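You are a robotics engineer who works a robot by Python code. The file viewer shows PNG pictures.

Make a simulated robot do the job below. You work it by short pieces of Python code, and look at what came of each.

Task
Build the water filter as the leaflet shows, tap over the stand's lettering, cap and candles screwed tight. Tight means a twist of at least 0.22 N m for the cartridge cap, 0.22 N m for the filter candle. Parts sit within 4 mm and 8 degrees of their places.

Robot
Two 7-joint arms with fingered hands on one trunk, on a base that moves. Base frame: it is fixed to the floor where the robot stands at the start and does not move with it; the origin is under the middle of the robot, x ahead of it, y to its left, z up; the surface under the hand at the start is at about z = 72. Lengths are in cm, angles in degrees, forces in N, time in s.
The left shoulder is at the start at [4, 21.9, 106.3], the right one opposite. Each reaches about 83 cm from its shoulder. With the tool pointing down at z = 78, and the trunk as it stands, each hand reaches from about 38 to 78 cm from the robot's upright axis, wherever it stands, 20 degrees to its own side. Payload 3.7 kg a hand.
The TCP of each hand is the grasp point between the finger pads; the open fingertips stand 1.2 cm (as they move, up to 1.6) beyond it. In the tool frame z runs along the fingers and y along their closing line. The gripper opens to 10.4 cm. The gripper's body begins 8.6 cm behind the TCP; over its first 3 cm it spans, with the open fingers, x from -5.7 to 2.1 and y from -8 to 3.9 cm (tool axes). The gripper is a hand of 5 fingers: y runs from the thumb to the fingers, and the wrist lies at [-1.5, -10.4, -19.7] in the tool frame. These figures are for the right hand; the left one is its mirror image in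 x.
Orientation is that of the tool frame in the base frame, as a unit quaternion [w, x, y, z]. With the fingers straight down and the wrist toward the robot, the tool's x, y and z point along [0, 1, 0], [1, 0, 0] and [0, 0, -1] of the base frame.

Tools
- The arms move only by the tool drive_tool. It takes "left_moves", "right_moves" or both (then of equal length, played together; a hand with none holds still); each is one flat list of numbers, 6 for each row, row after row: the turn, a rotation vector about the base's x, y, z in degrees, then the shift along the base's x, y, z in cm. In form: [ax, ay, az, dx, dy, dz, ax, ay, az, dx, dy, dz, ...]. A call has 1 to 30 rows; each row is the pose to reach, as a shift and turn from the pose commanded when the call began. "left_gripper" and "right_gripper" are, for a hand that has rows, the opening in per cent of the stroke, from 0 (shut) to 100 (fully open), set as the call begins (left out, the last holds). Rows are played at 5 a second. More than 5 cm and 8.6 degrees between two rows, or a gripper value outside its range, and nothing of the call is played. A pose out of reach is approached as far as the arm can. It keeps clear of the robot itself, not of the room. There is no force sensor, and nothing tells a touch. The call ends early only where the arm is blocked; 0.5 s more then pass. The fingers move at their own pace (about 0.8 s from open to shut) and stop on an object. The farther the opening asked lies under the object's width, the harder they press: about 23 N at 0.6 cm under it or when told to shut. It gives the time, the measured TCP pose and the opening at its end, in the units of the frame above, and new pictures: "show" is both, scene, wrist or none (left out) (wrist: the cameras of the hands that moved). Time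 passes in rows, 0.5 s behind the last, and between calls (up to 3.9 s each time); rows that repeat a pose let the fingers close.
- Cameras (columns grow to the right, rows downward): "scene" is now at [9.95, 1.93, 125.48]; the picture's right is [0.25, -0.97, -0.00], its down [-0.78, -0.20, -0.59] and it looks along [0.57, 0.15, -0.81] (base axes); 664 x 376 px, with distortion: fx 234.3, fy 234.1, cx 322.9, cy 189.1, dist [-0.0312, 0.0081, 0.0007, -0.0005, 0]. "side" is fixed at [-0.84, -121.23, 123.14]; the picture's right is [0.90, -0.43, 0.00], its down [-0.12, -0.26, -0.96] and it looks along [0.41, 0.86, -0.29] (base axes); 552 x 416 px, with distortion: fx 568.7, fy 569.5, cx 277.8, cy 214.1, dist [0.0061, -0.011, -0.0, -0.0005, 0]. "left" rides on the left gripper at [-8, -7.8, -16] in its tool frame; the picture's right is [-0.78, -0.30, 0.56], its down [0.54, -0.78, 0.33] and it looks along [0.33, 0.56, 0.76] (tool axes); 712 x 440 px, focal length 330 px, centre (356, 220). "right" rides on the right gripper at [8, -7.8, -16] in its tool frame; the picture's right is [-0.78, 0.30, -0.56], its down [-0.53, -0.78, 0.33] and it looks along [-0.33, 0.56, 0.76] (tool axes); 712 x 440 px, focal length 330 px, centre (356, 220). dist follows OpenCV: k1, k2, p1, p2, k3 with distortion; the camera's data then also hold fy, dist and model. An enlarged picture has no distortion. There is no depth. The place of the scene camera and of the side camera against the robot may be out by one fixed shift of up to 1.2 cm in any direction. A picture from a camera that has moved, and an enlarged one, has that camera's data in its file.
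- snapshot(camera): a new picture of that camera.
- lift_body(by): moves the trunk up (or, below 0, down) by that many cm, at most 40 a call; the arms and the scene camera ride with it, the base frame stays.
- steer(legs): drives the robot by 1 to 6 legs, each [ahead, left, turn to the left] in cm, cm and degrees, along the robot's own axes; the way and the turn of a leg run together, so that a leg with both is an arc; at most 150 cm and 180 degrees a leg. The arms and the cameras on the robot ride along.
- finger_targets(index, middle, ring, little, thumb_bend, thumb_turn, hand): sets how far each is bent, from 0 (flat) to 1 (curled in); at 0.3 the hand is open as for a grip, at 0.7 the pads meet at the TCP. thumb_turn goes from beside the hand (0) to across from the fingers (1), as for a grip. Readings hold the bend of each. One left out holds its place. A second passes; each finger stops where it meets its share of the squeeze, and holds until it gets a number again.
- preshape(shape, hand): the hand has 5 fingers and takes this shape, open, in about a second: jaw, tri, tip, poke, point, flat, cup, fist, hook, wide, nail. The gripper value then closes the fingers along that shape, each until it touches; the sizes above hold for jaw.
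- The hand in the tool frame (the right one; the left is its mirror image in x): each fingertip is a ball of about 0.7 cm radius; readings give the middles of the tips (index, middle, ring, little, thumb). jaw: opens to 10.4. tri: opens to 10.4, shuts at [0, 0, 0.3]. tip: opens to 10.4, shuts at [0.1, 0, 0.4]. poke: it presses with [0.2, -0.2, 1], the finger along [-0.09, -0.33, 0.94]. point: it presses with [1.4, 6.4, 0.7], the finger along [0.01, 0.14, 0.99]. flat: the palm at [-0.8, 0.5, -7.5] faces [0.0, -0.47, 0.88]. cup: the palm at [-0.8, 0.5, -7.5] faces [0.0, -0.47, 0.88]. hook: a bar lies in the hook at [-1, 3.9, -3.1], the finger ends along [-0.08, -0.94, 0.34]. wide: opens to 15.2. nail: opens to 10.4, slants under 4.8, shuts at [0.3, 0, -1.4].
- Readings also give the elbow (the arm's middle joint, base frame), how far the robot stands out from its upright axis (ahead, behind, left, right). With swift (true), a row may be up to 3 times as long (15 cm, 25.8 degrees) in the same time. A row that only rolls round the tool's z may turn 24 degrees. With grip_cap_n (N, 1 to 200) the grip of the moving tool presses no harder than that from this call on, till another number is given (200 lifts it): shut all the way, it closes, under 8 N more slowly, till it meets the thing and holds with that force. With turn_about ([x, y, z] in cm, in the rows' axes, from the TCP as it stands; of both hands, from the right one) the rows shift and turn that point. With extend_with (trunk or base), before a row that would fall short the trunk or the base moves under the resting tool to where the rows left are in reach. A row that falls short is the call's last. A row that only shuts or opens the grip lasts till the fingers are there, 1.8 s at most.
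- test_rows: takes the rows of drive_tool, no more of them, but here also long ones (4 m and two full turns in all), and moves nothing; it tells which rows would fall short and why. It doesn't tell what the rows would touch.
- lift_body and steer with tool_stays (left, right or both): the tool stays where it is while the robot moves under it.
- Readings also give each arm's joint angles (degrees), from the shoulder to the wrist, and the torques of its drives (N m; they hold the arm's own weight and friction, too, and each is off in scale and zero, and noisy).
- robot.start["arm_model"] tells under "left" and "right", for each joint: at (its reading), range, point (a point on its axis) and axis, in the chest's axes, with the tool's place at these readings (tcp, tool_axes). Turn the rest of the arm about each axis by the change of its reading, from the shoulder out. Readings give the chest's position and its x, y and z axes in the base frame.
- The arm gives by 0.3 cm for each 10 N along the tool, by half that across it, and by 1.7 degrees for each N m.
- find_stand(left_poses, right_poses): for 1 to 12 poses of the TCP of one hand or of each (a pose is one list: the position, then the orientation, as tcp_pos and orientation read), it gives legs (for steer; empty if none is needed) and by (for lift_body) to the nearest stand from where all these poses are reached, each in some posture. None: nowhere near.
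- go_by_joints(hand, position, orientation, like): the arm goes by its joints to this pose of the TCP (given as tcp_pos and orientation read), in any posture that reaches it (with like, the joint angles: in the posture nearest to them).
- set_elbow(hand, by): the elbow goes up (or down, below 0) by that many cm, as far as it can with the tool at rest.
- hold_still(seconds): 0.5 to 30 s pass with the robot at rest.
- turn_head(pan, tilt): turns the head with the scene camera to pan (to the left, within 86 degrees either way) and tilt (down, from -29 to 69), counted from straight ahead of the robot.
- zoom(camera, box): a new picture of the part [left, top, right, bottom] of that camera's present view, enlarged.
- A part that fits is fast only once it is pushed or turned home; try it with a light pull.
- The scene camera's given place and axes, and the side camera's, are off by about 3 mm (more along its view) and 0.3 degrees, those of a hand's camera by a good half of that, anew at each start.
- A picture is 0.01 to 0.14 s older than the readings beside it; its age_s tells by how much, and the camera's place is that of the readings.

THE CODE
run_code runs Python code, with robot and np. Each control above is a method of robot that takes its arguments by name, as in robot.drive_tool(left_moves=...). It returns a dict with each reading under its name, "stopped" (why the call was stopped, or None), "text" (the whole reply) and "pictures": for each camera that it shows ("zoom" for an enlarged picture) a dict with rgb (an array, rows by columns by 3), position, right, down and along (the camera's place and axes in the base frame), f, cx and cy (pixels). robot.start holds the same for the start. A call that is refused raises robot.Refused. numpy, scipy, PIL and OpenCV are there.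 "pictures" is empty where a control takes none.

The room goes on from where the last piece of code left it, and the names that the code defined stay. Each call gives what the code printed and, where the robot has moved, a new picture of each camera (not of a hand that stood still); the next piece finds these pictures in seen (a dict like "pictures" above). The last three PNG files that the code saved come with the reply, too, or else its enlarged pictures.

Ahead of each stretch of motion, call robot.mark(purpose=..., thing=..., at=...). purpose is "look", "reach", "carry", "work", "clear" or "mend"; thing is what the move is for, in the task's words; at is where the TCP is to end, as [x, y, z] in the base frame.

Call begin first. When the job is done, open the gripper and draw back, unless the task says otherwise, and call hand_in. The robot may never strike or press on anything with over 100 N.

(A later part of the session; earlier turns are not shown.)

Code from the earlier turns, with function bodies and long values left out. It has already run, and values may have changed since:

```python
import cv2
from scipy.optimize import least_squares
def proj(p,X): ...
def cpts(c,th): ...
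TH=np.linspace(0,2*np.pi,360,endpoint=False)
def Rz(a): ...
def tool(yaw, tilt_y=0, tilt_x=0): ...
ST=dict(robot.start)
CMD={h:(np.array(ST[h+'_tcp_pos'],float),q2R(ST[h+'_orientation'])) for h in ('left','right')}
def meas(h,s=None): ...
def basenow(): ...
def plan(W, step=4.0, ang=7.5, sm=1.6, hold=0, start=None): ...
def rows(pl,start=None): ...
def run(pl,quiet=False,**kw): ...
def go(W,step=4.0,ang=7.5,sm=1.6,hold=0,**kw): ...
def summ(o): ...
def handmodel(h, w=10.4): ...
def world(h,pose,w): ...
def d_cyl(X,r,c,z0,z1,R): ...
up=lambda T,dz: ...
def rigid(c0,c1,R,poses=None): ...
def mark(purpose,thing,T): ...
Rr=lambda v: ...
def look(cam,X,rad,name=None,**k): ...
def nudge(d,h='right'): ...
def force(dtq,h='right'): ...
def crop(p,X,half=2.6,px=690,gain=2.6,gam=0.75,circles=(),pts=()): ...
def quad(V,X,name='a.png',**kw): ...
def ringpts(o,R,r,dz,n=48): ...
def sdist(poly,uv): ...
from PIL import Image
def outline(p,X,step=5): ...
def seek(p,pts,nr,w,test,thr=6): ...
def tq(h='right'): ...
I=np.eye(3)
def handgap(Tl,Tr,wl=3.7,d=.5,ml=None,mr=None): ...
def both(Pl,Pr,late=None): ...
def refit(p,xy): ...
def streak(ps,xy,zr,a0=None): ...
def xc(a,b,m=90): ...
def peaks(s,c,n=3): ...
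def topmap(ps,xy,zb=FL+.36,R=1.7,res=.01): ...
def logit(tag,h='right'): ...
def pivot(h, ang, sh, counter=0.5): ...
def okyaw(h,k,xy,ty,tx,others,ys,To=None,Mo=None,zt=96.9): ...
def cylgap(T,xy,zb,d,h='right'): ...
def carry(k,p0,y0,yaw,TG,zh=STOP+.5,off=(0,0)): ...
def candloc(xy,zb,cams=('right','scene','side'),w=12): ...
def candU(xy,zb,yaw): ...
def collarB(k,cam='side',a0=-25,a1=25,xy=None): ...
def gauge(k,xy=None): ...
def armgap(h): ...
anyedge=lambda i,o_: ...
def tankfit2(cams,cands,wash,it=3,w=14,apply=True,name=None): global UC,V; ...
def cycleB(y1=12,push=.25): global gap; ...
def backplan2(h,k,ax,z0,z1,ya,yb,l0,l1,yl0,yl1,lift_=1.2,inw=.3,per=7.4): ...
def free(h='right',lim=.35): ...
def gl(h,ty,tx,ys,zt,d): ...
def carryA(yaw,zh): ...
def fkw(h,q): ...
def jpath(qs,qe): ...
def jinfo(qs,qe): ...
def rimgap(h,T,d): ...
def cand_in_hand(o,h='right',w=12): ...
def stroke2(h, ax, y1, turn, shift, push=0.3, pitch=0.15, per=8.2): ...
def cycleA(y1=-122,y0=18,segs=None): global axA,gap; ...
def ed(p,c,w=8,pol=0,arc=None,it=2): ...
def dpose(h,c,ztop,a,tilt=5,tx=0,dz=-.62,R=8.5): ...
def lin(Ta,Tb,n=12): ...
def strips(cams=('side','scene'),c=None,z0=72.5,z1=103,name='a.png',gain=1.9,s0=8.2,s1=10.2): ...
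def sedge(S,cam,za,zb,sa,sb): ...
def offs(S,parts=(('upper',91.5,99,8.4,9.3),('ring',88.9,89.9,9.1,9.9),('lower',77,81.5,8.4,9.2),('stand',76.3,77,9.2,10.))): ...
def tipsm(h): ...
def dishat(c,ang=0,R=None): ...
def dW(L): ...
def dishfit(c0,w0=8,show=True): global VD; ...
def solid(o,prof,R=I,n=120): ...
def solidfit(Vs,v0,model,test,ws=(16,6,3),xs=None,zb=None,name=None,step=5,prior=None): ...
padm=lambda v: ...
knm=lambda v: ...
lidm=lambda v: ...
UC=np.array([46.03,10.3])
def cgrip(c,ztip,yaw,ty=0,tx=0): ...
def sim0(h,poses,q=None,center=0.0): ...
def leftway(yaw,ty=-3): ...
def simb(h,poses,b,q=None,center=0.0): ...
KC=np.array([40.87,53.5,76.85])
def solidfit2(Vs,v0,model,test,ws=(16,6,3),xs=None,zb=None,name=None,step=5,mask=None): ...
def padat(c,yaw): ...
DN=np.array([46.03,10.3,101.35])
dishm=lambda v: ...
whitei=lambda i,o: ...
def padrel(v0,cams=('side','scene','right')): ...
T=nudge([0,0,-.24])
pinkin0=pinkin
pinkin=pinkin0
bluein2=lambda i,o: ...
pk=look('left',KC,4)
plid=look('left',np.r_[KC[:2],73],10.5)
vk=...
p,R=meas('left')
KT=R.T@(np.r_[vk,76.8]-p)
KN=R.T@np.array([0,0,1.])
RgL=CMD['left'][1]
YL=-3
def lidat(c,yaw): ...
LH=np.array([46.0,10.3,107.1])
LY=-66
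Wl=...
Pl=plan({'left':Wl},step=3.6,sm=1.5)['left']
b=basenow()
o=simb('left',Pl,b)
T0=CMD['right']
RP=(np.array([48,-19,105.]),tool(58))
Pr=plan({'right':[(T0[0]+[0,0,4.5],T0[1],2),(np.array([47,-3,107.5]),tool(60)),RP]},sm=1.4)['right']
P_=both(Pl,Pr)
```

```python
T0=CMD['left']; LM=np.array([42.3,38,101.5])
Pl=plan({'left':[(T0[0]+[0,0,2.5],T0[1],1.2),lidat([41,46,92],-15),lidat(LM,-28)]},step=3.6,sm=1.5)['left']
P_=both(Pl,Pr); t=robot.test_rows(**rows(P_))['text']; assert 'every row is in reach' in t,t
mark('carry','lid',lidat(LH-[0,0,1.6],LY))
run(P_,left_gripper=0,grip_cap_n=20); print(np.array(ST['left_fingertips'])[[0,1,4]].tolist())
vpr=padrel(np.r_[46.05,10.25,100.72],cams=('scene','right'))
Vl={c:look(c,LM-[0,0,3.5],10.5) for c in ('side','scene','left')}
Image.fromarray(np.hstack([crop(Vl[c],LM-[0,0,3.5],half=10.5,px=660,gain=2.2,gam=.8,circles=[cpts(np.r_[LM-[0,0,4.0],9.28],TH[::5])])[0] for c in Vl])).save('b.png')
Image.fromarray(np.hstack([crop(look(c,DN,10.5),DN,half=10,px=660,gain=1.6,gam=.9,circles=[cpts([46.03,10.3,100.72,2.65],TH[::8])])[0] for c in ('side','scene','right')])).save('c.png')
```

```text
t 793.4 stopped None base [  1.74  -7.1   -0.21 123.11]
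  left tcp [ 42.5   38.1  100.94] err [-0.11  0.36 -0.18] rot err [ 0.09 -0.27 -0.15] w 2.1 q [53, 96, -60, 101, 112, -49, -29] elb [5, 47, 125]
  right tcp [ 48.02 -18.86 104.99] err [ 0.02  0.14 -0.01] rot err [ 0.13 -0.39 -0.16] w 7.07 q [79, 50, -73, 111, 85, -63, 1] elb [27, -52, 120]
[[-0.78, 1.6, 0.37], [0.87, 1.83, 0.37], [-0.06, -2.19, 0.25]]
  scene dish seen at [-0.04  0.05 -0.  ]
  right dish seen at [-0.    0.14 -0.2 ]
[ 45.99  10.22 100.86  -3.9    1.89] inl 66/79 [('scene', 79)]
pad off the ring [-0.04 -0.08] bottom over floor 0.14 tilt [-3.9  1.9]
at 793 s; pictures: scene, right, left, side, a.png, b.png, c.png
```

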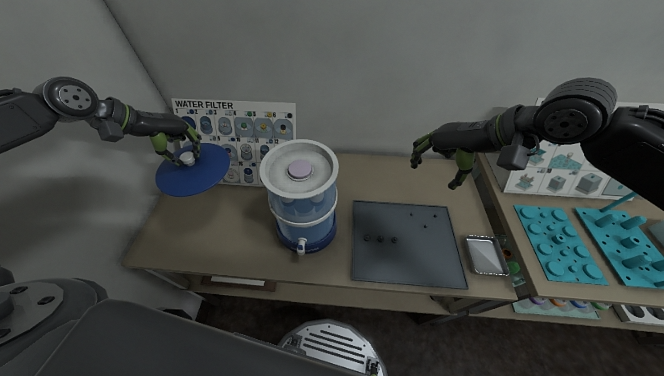

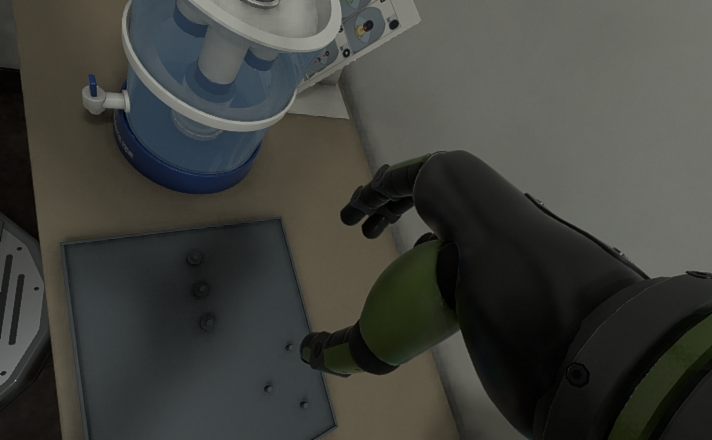

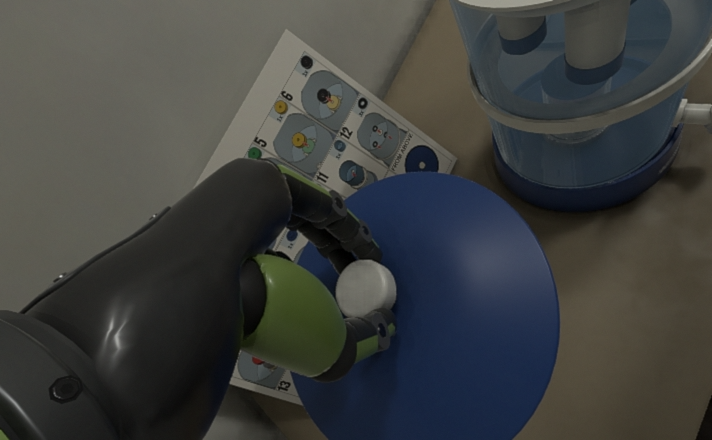

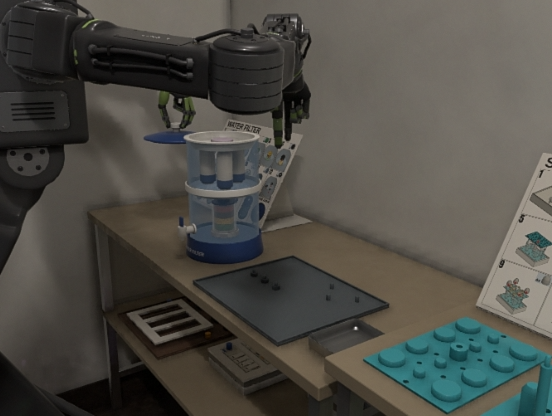

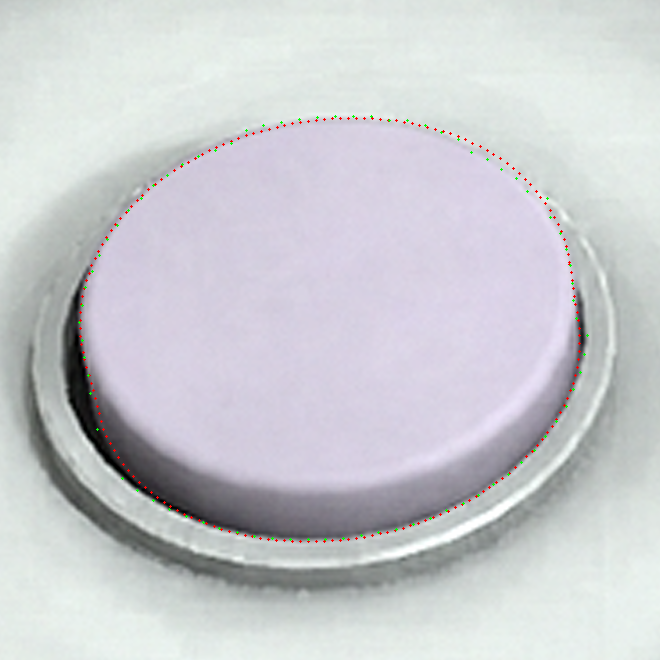

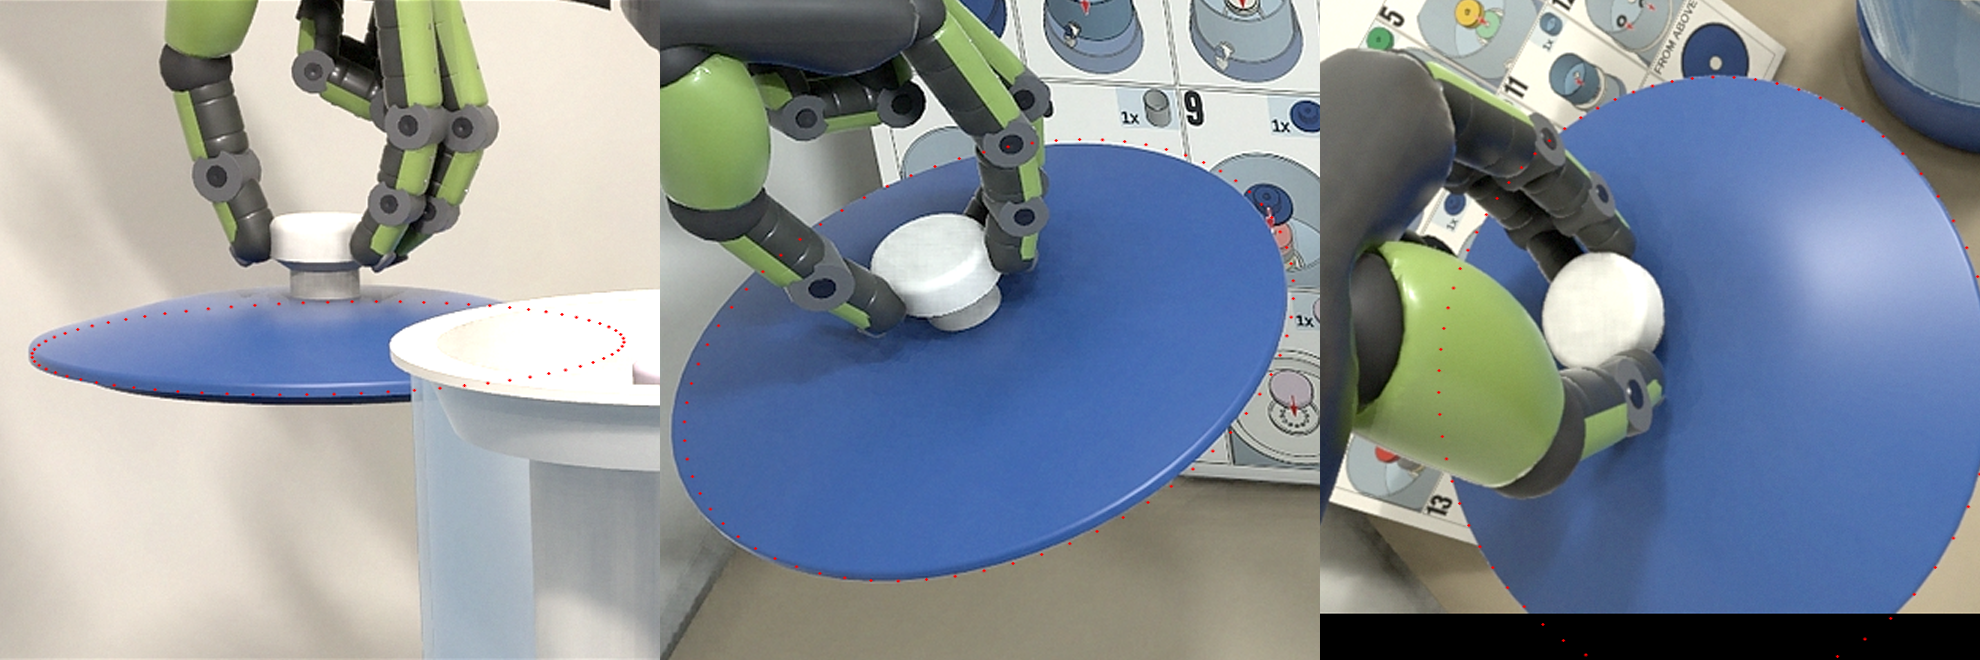

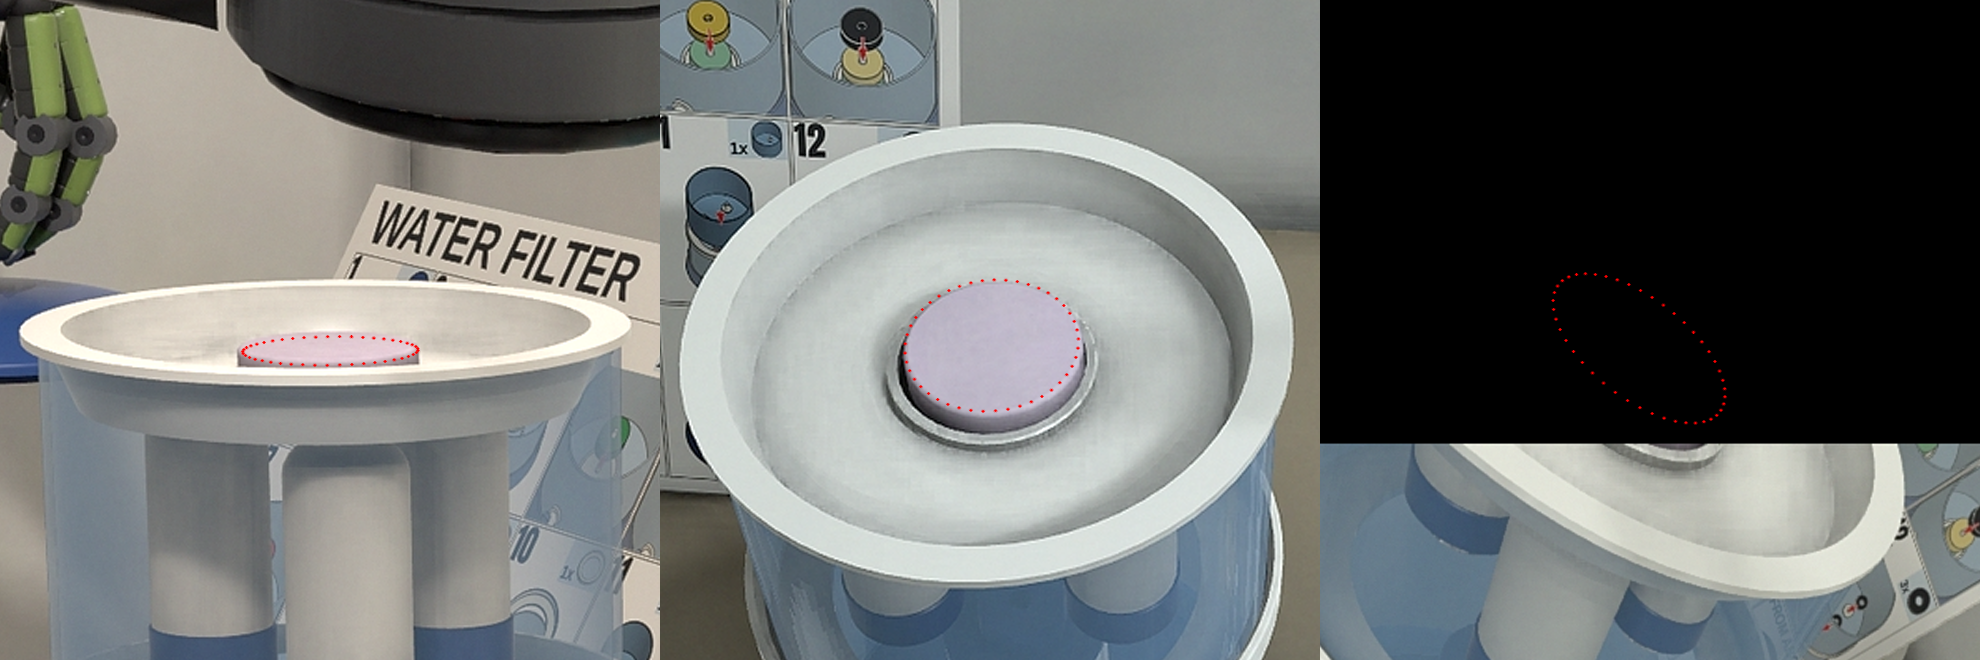

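```python
LH=np.array([46.03,10.15,107.1])
Pl=plan({'left':[lidat([43,33,108],-36),lidat(LH+[-.3,4,2],LY+6),lidat(LH,LY)+(1.6,)]},step=3.4,sm=1.5)['left']
g=[round(float(d_cyl(ringpts(T[0]+T[1]@KT,I,9.3,-4.5),np.zeros(48),UC,60,101.4,9.45)),1) for T in Pl]; print(g); assert min(g)>1.1
t=robot.test_rows(**rows({'left':Pl}))['text']; assert 'every row is in reach' in t,t
run({'left':Pl}); print(np.array(ST['left_fingertips'])[[0,1,4]].tolist())
S=strips(z0=94,z1=110)
X=LH-[0,0,4.6]; Vl={c:look(c,X,10.5) for c in ('side','scene','left','right')}
inv=quad(Vl,X,name='b.png',half=11,gain=2.0,gam=.85,circles=[cpts(np.r_[DN[:2],LH[2]-4.05,9.28],TH[::5])])
```

```text
[8.5, 6.7, 4.8, 3.0, 2.4, 2.6, 2.8, 3.0, 3.1, 2.7, 2.0, 1.4, 1.2]
t 796.9 stopped None base [  1.81  -7.15  -0.2  123.23]
  left tcp [ 46.18   9.87 106.74] err [0.06 0.11 0.02] rot err [0.14 0.2  0.37] w 2.04 q [69, 56, -57, 109, 97, -73, -16] elb [24, 40, 118]
[[-0.93, 1.62, 0.43], [0.94, 1.92, 0.43], [-0.03, -2.24, 0.19]]
at 797 s; pictures: scene, left, side, a.png, b.png
```

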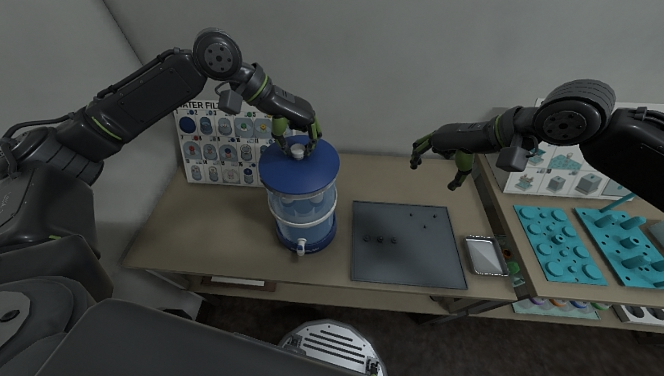

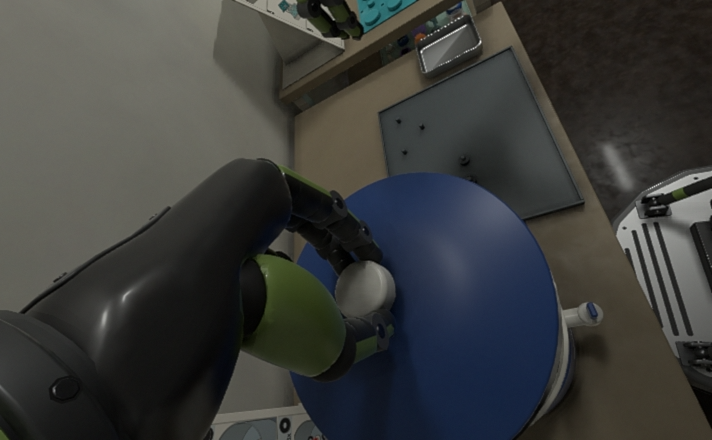

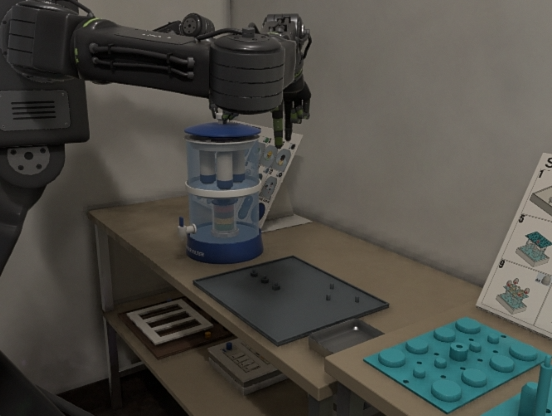

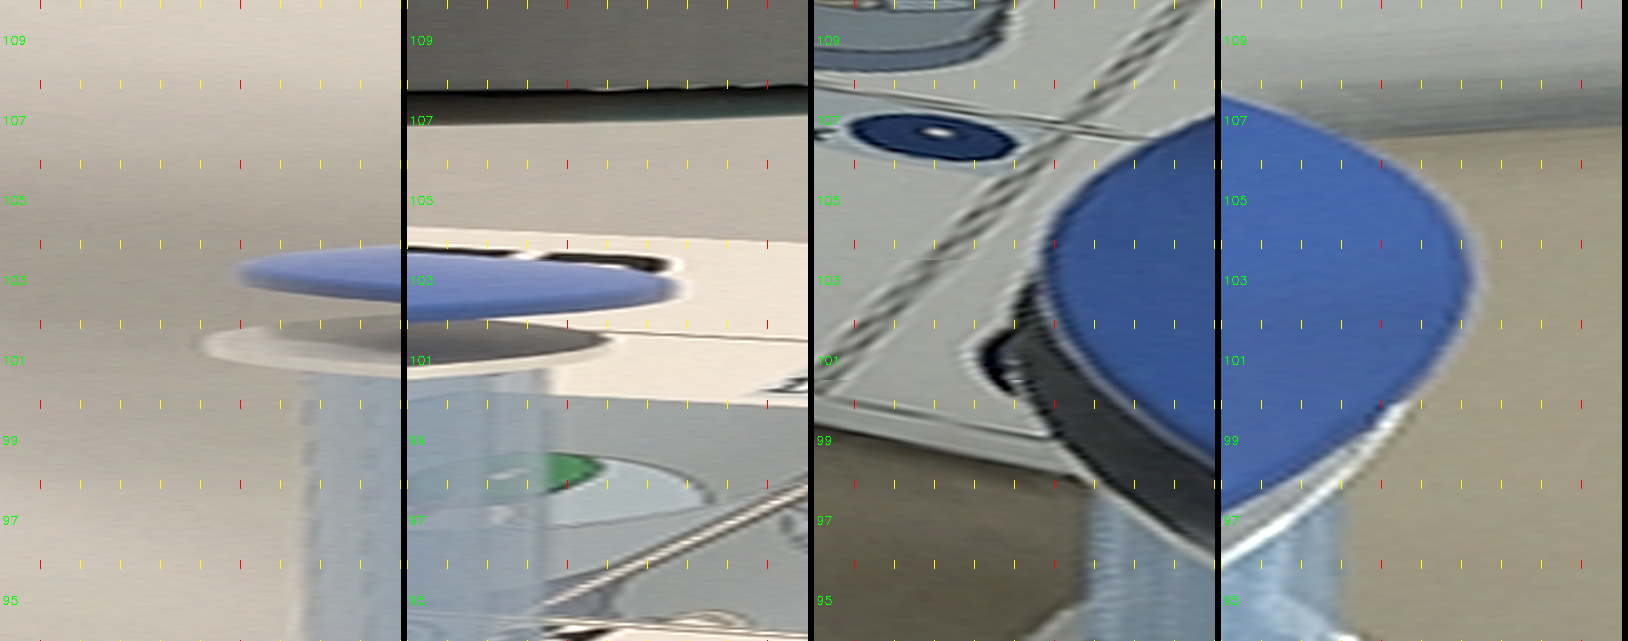

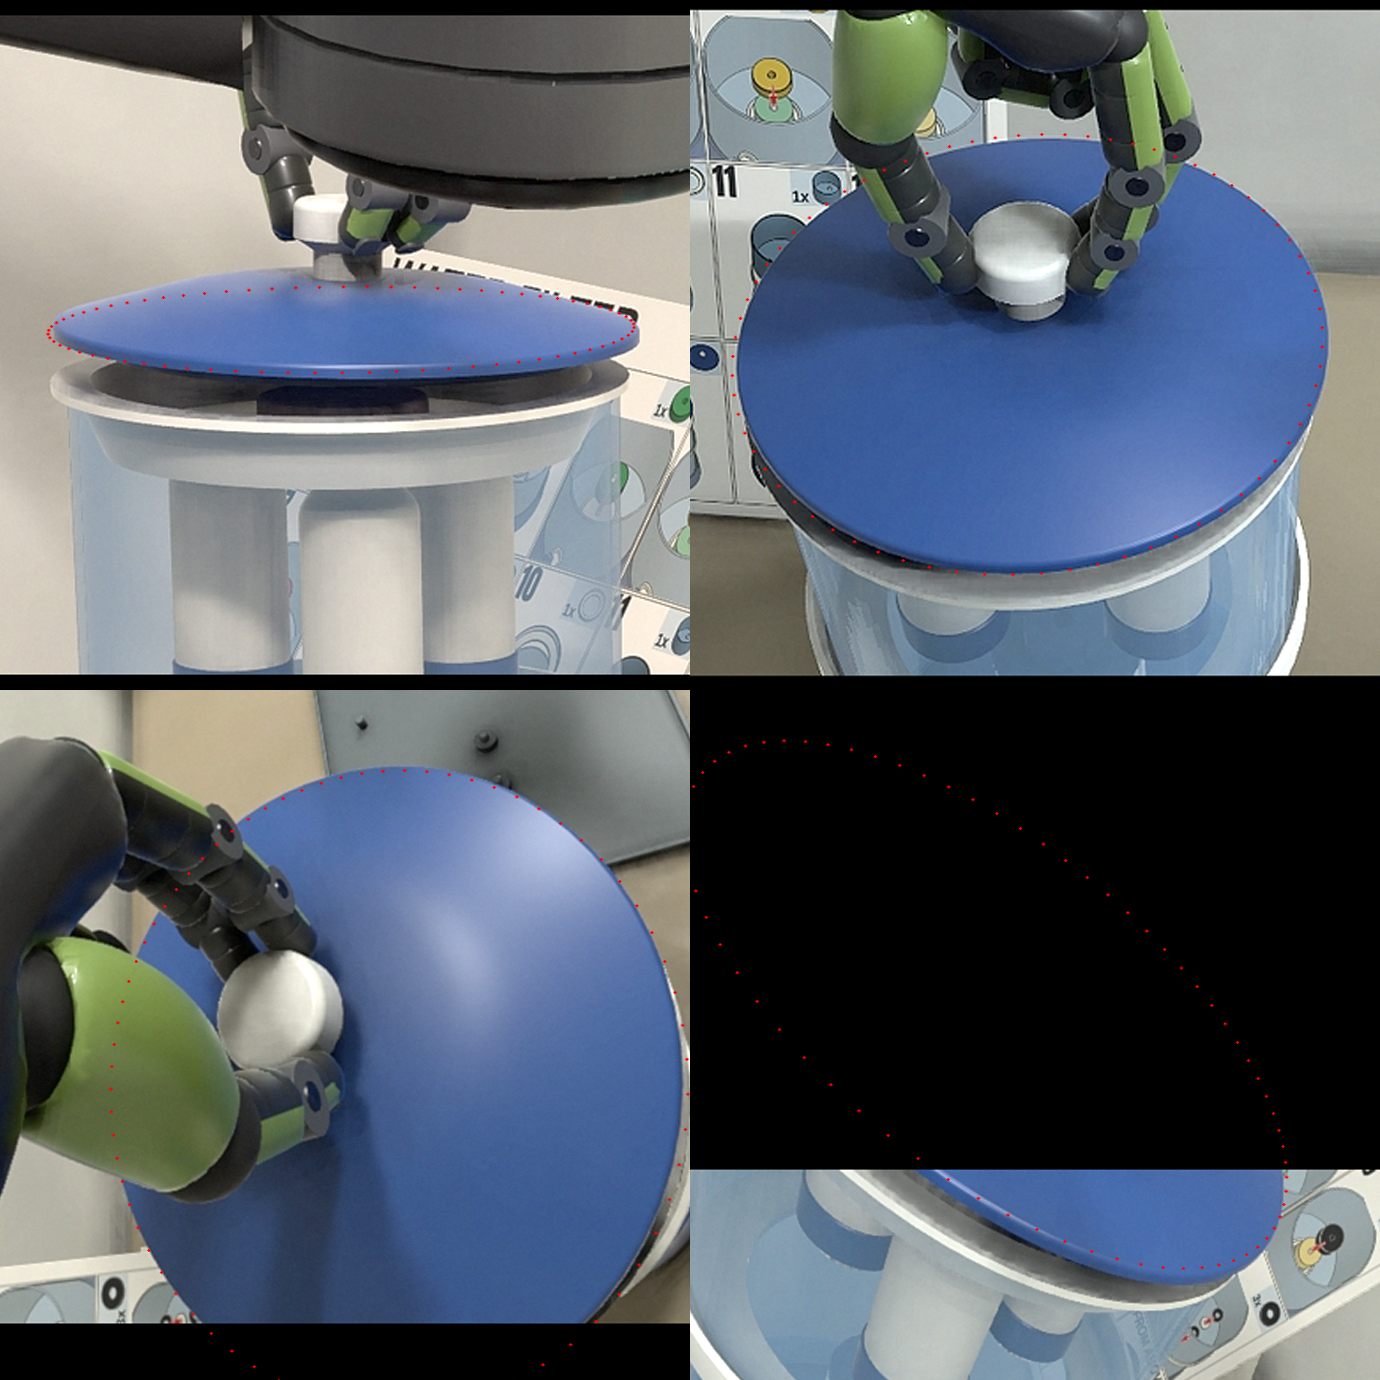

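```python
def lidfit(v0,cams=('side','scene'),name='a.png',w=(10,5,3)):
    Vs={c:look(c,np.array(v0[:3]),10.5) for c in cams}; v=np.array(v0,float); zb={'side':.15}
    m=lambda v,c:solid(v[:3]+[0,0,zb.get(c,0)],[(9.2,0),(9.29,.08),(9.29,.22),(9.2,.33)],Rr([v[3],v[4],0]),200)
    for ww in w:
        D=[]
        for c,p in Vs.items():
            pts,nr=outline(p,m(v,c),5)
            if c=='side': k=(nr[:,1]>-.6); pts,nr=pts[k],nr[k]
            t=(lambda i,o:((i[:,2]-i[:,0])-(o[:,2]-o[:,0])>12))
            D.append((c,p,seek(p,pts,nr,ww,t,4)))
        s=least_squares(lambda v:np.concatenate([sdist(proj(p,m(v,c)),e) for c,p,e in D]),v,loss='cauchy',f_scale=max(.8,ww/6),x_scale=[.1,.1,.1,1,1]); v=s.x
    print('lid',v.round(2),'inl %d/%d'%((np.abs(s.fun)<1.2).sum(),len(s.fun)),[len(d[2]) for d in D])
    ims=[]
    for c,p,e in D:
        im=(255*np.clip(p['rgb']*1.8/255.,0,1)**.85).astype(np.uint8).copy(); k=900/im.shape[1]; im=cv2.resize(im,None,fx=k,fy=k,interpolation=cv2.INTER_CUBIC)
        for a in outline(p,m(v,c),6)[0]*k: cv2.circle(im,(int(a[0]),int(a[1])),1,(255,0,0),-1)
        for a in e*k: cv2.circle(im,(int(a[0]),int(a[1])),1,(0,255,0),-1)
        ims.append(im)
    H=max(i.shape[0] for i in ims); Image.fromarray(np.hstack([np.pad(i,((0,H-i.shape[0]),(0,0),(0,0))) for i in ims])).save(name); return v
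vl=lidfit([46.25,10.12,102.8,.4,1.1])
vl2=lidfit(vl,cams=('side','left'),name='b.png')
```

```text
lid [ 46.17  10.18 102.69   0.31   1.16] inl 226/234 [80, 154]
lid [ 46.13  10.18 102.8    0.82   0.66] inl 138/222 [78, 144]
at 797 s; pictures: a.png, b.png
```

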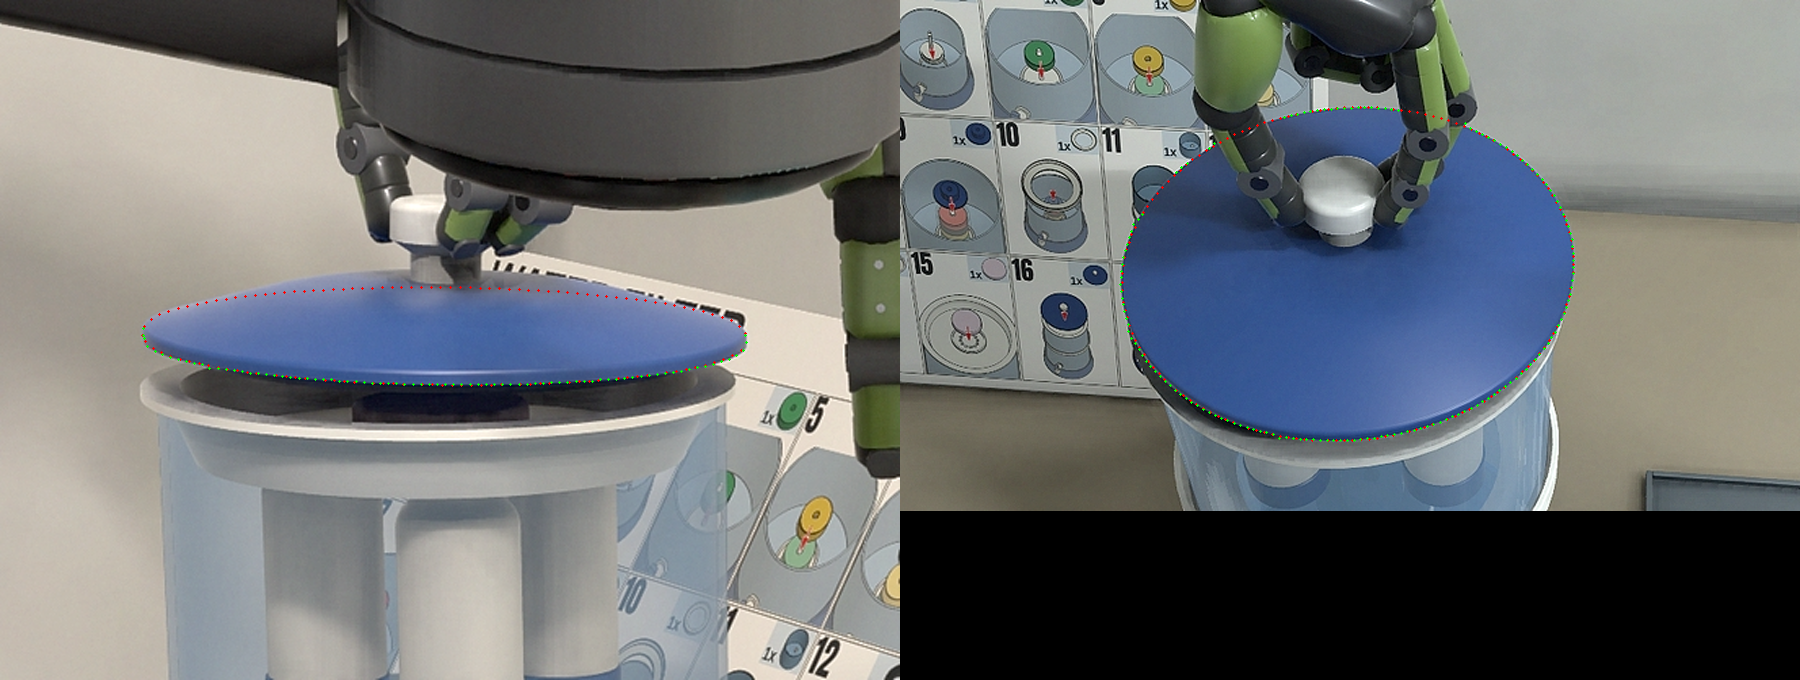

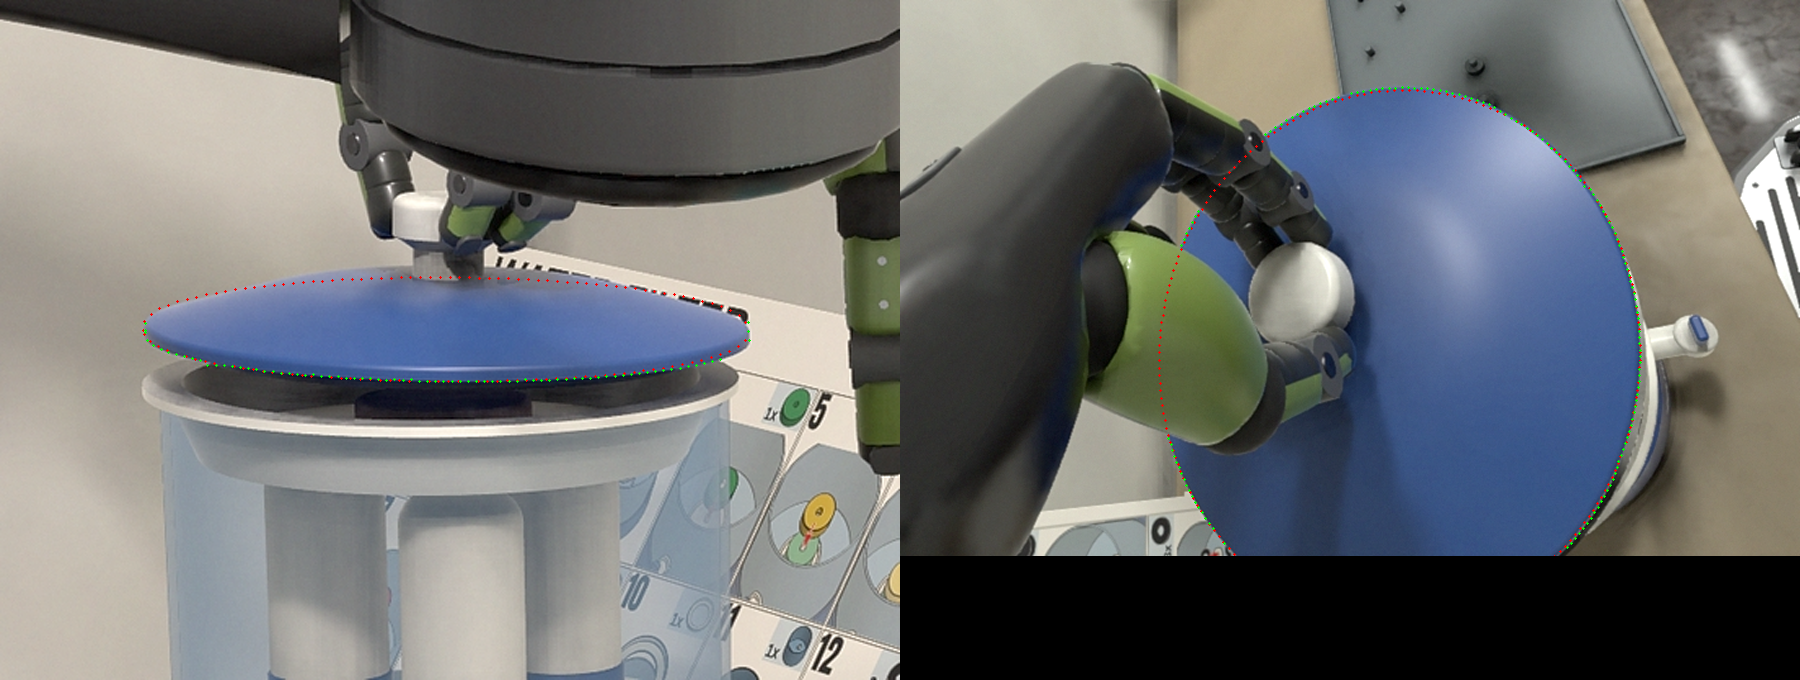

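```python
c0=np.array([46.17,10.18,102.7]); T=rigid(c0,c0+[-.21,.16,-.72],Rr([-.3,-1.1,0]),{'left':CMD['left']})['left']
mark('carry','lid',up(T,-.65))
go({'left':[T+(.5,)]},sm=1.2)
S=strips(z0=94,z1=108)
vl=lidfit([45.96,10.34,102.0,0,0],name='b.png')
```

```text
t 797.9 stopped None base [  1.79  -7.13  -0.2  123.23]
  left tcp [ 45.75  10.16 105.95] err [-0.08  0.22 -0.05] rot err [ 0.35 -0.01  0.03] w 2.04 q [68, 58, -57, 110, 96, -72, -17] elb [23, 41, 117]
lid [ 45.89  10.42 101.98   0.12  -0.13] inl 219/238 [78, 160]
at 798 s; pictures: scene, left, side, a.png, b.png
```

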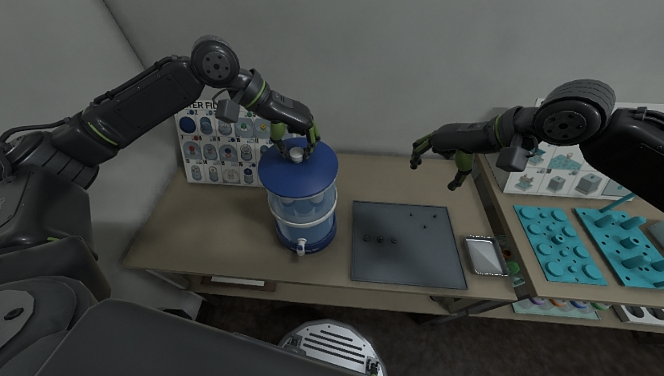

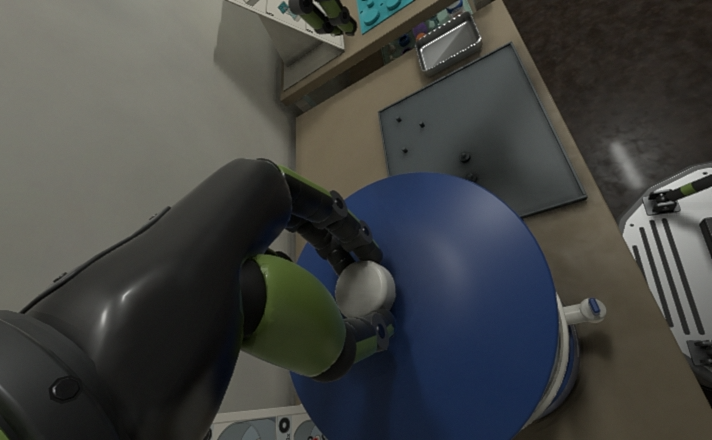

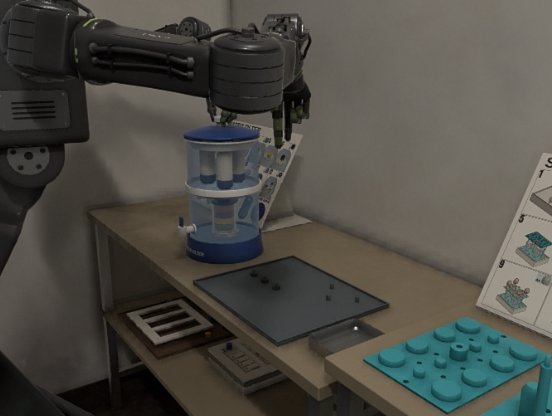

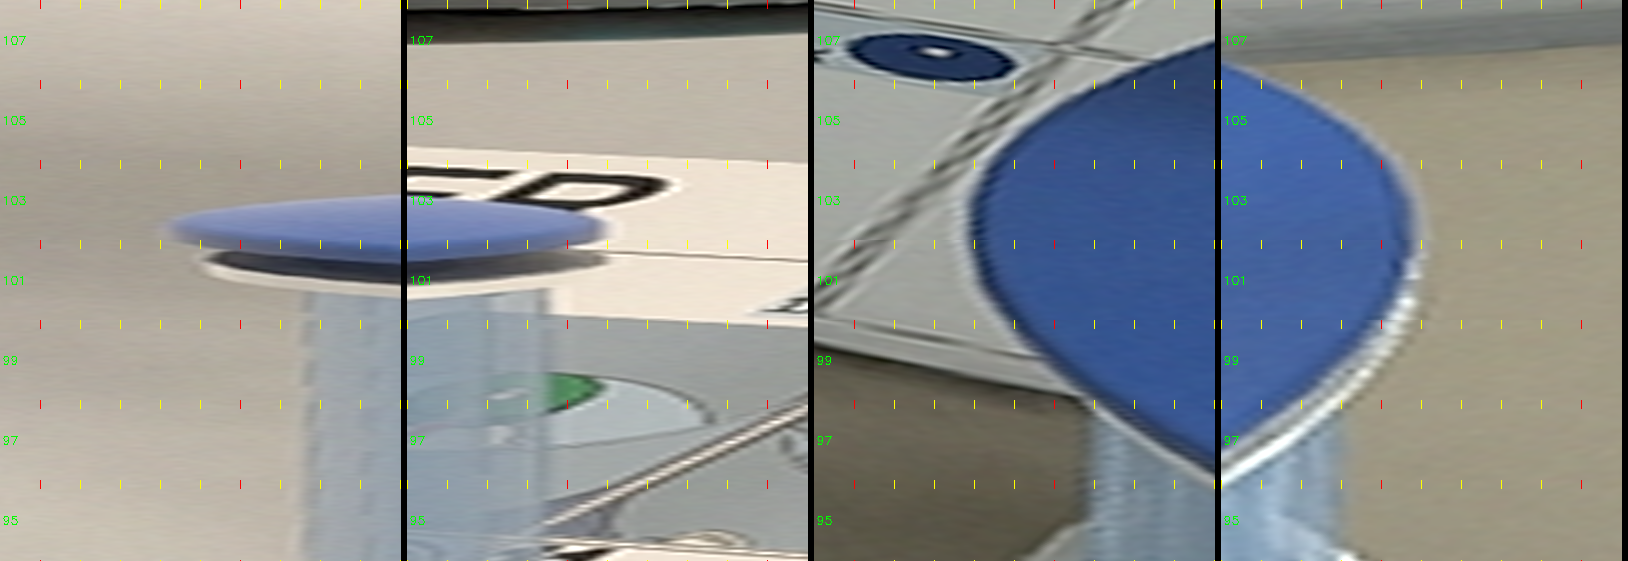

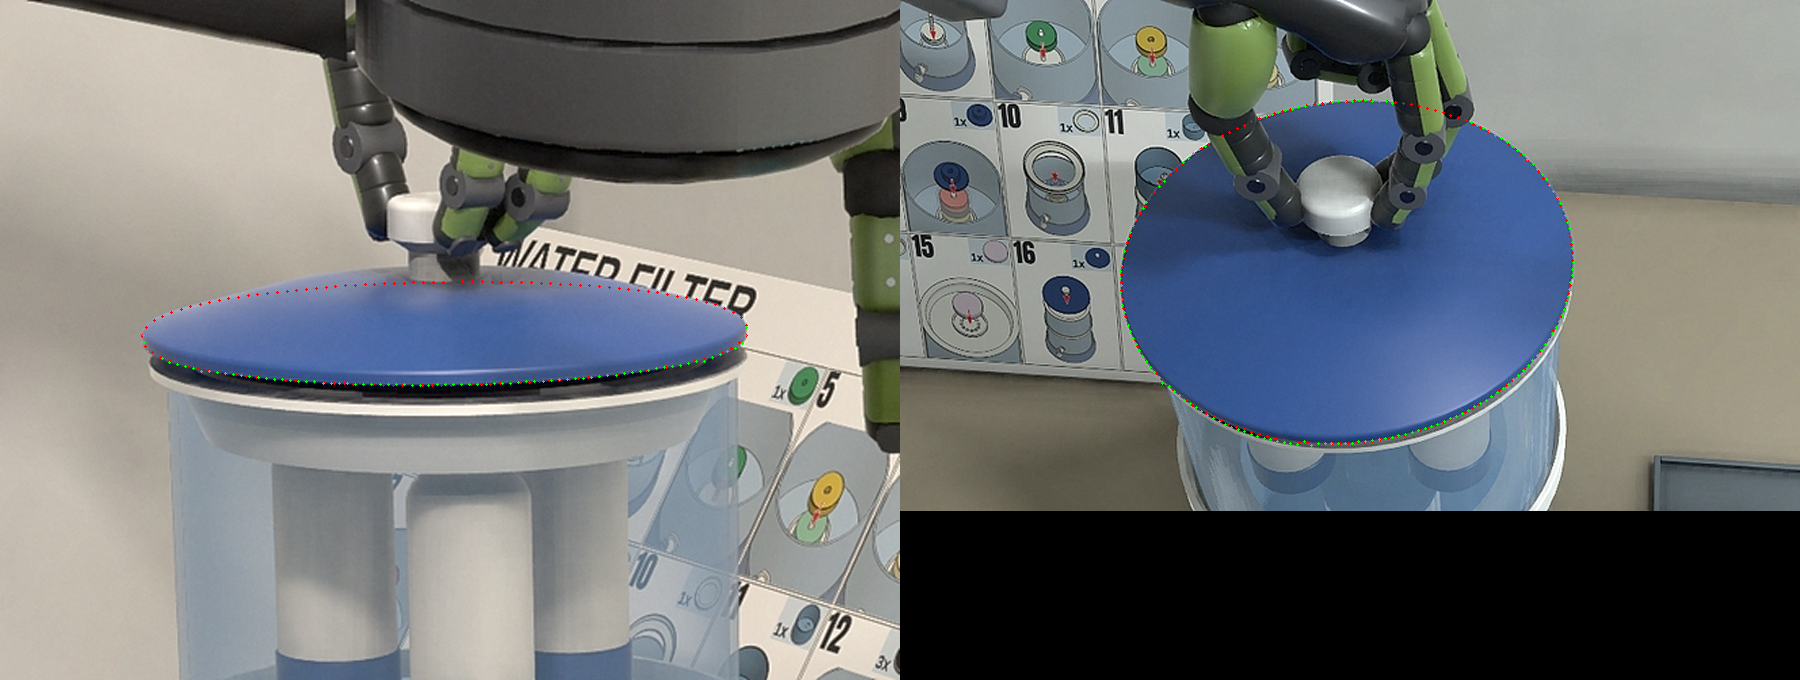

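```python
tq0=tq('left')
T=nudge([.08,-.07,-.7],'left'); mark('carry','lid',T)
go({'left':[T+(.4,)]},sm=1.2)
print(force(tq('left')-tq0,'left'))
S=strips(z0=94,z1=108)
vl=lidfit([45.96,10.34,101.4,0,0],name='b.png')
```

```text
t 798.9 stopped None base [  1.78  -7.15  -0.2  123.24]
  left tcp [ 45.94  10.07 105.35] err [0.03 0.2  0.05] rot err [ 0.26 -0.15 -0.08] w 2.06 q [67, 57, -57, 110, 95, -71, -17] elb [23, 41, 117]
F [-1.5 -0.  -1.2] T [ 0.12 -0.02  0.07] (+-0.10 on Tz)
lid [ 45.98  10.24 101.38   0.32  -0.13] inl 235/238 [80, 158]
at 799 s; pictures: scene, left, side, a.png, b.png
```

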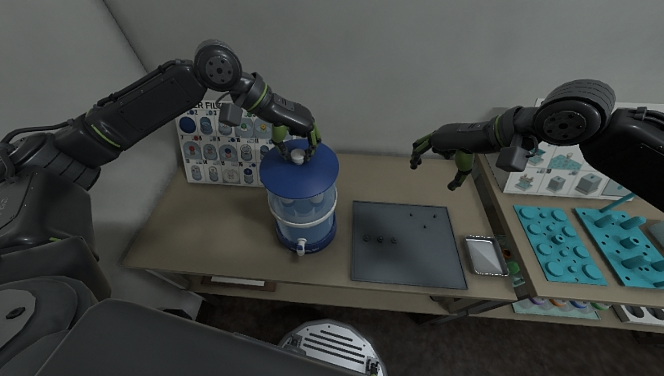

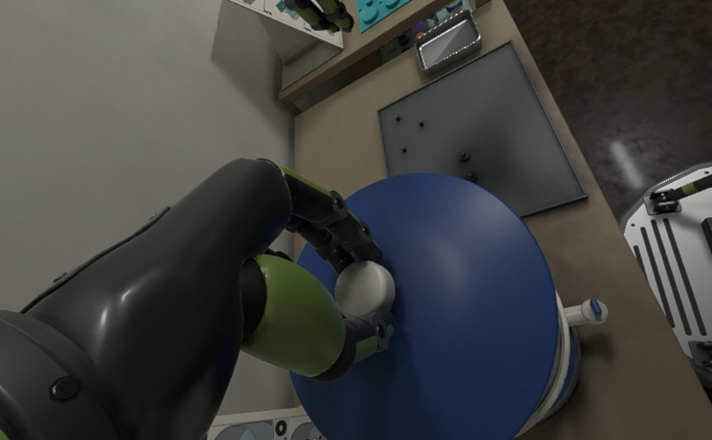

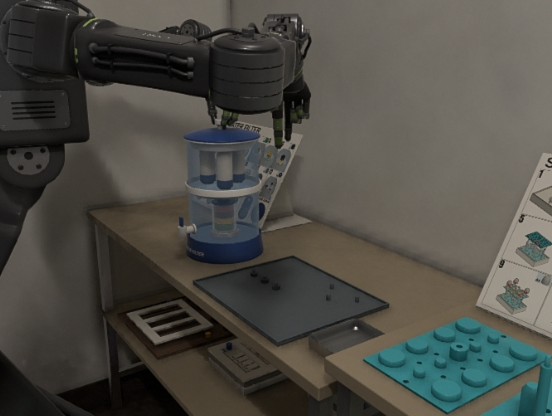

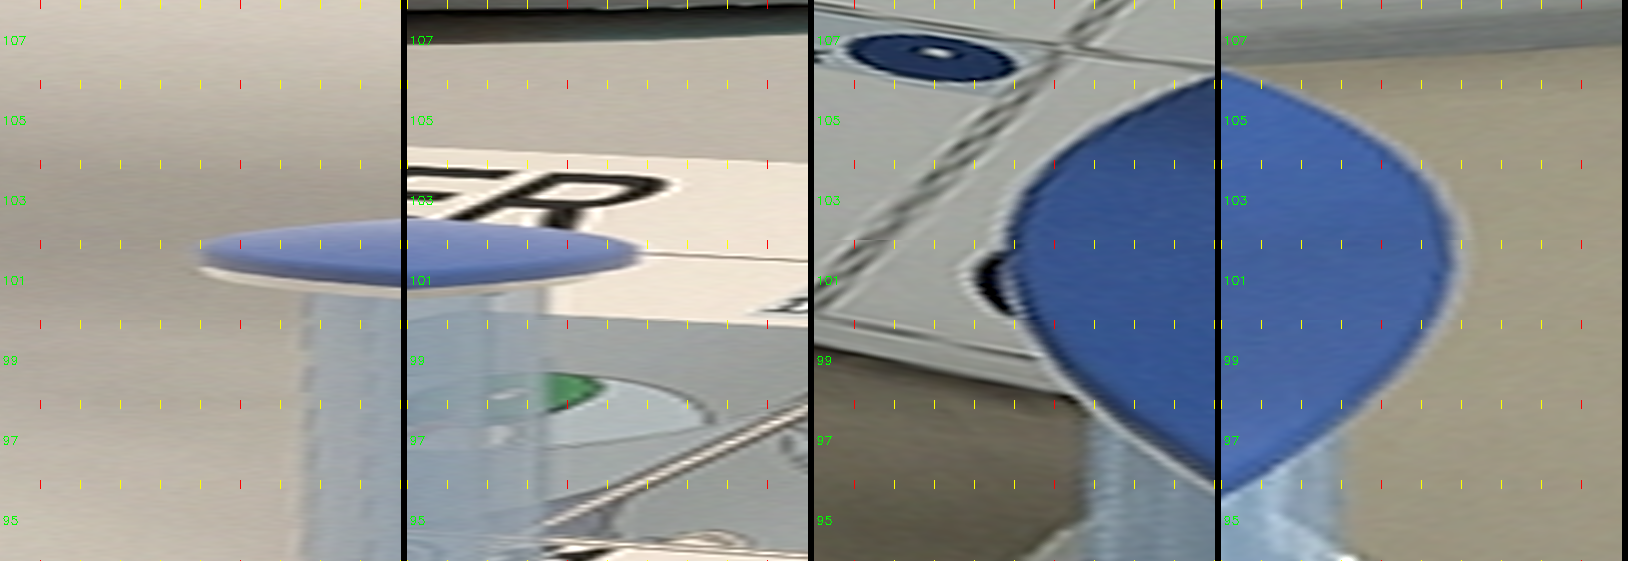

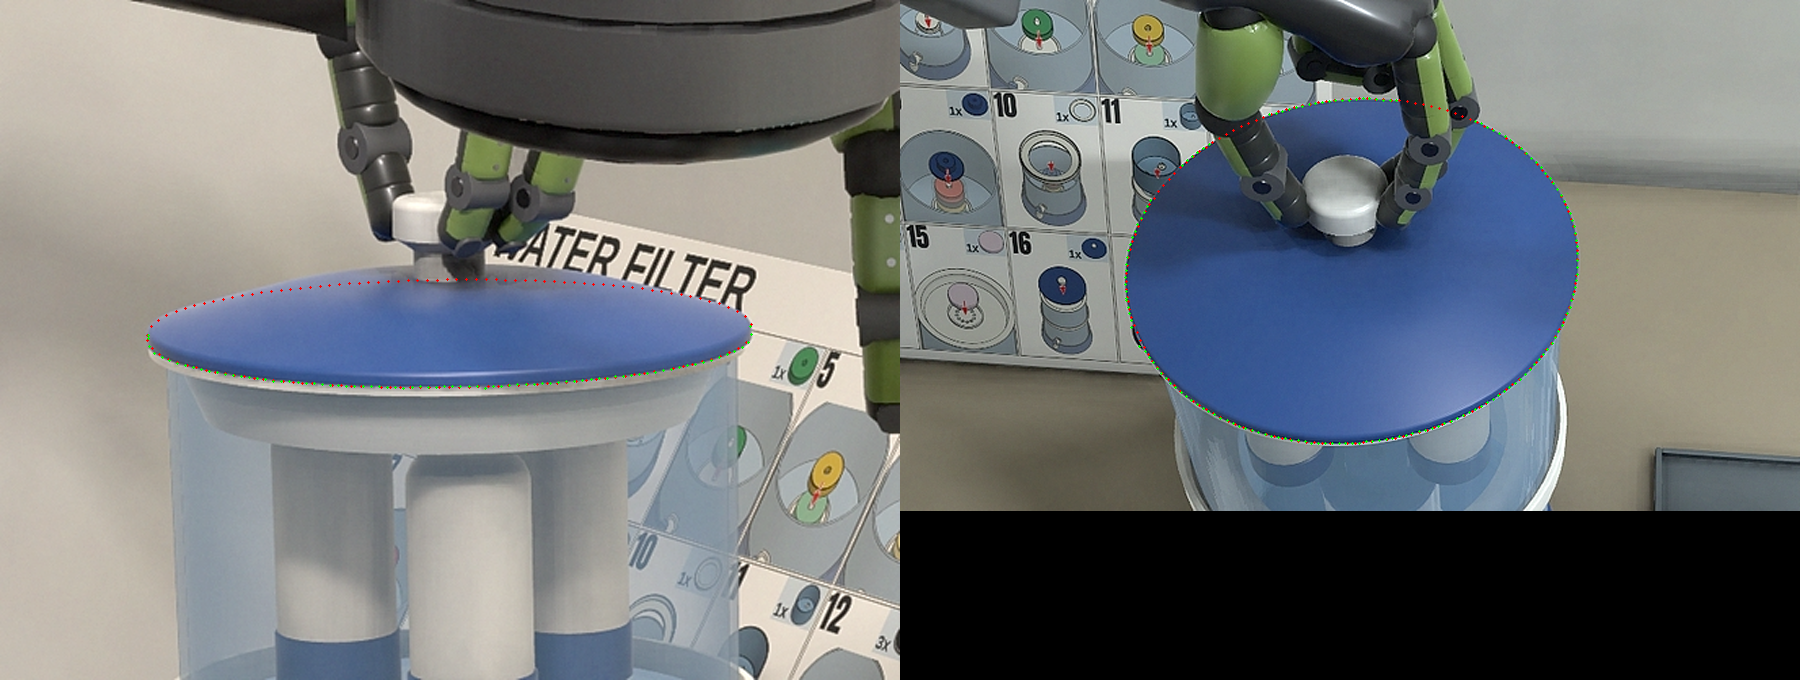

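```python
tq0=tq('left'); TS=CMD['left']
T=nudge([0,0,-.65],'left'); mark('work','lid',T)
go({'left':[T+(.35,)]},sm=1.2)
print(force(tq('left')-tq0,'left'),np.array(ST['left_fingertips'])[[0,1,4]].tolist())
vl=lidfit([45.96,10.3,101.4,0,0],name='b.png')
```

```text
t 799.9 stopped None base [  1.59  -7.24  -0.21 123.26]
  left tcp [ 45.81  10.07 105.2 ] err [-0.1   0.2   0.55] rot err [ 0.18 -0.29 -0.08] w 2.07 q [67, 58, -57, 110, 95, -70, -17] elb [23, 40, 117]
F [ 1.   0.7 -9.9] T [-0.03  0.11 -0.12] (+-0.10 on Tz) [[-0.93, 1.62, 0.43], [0.94, 1.92, 0.43], [-0.03, -2.24, 0.19]]
lid [ 45.96  10.23 101.37   0.31  -0.15] inl 227/239 [80, 159]
at 800 s; pictures: scene, side, b.png
```

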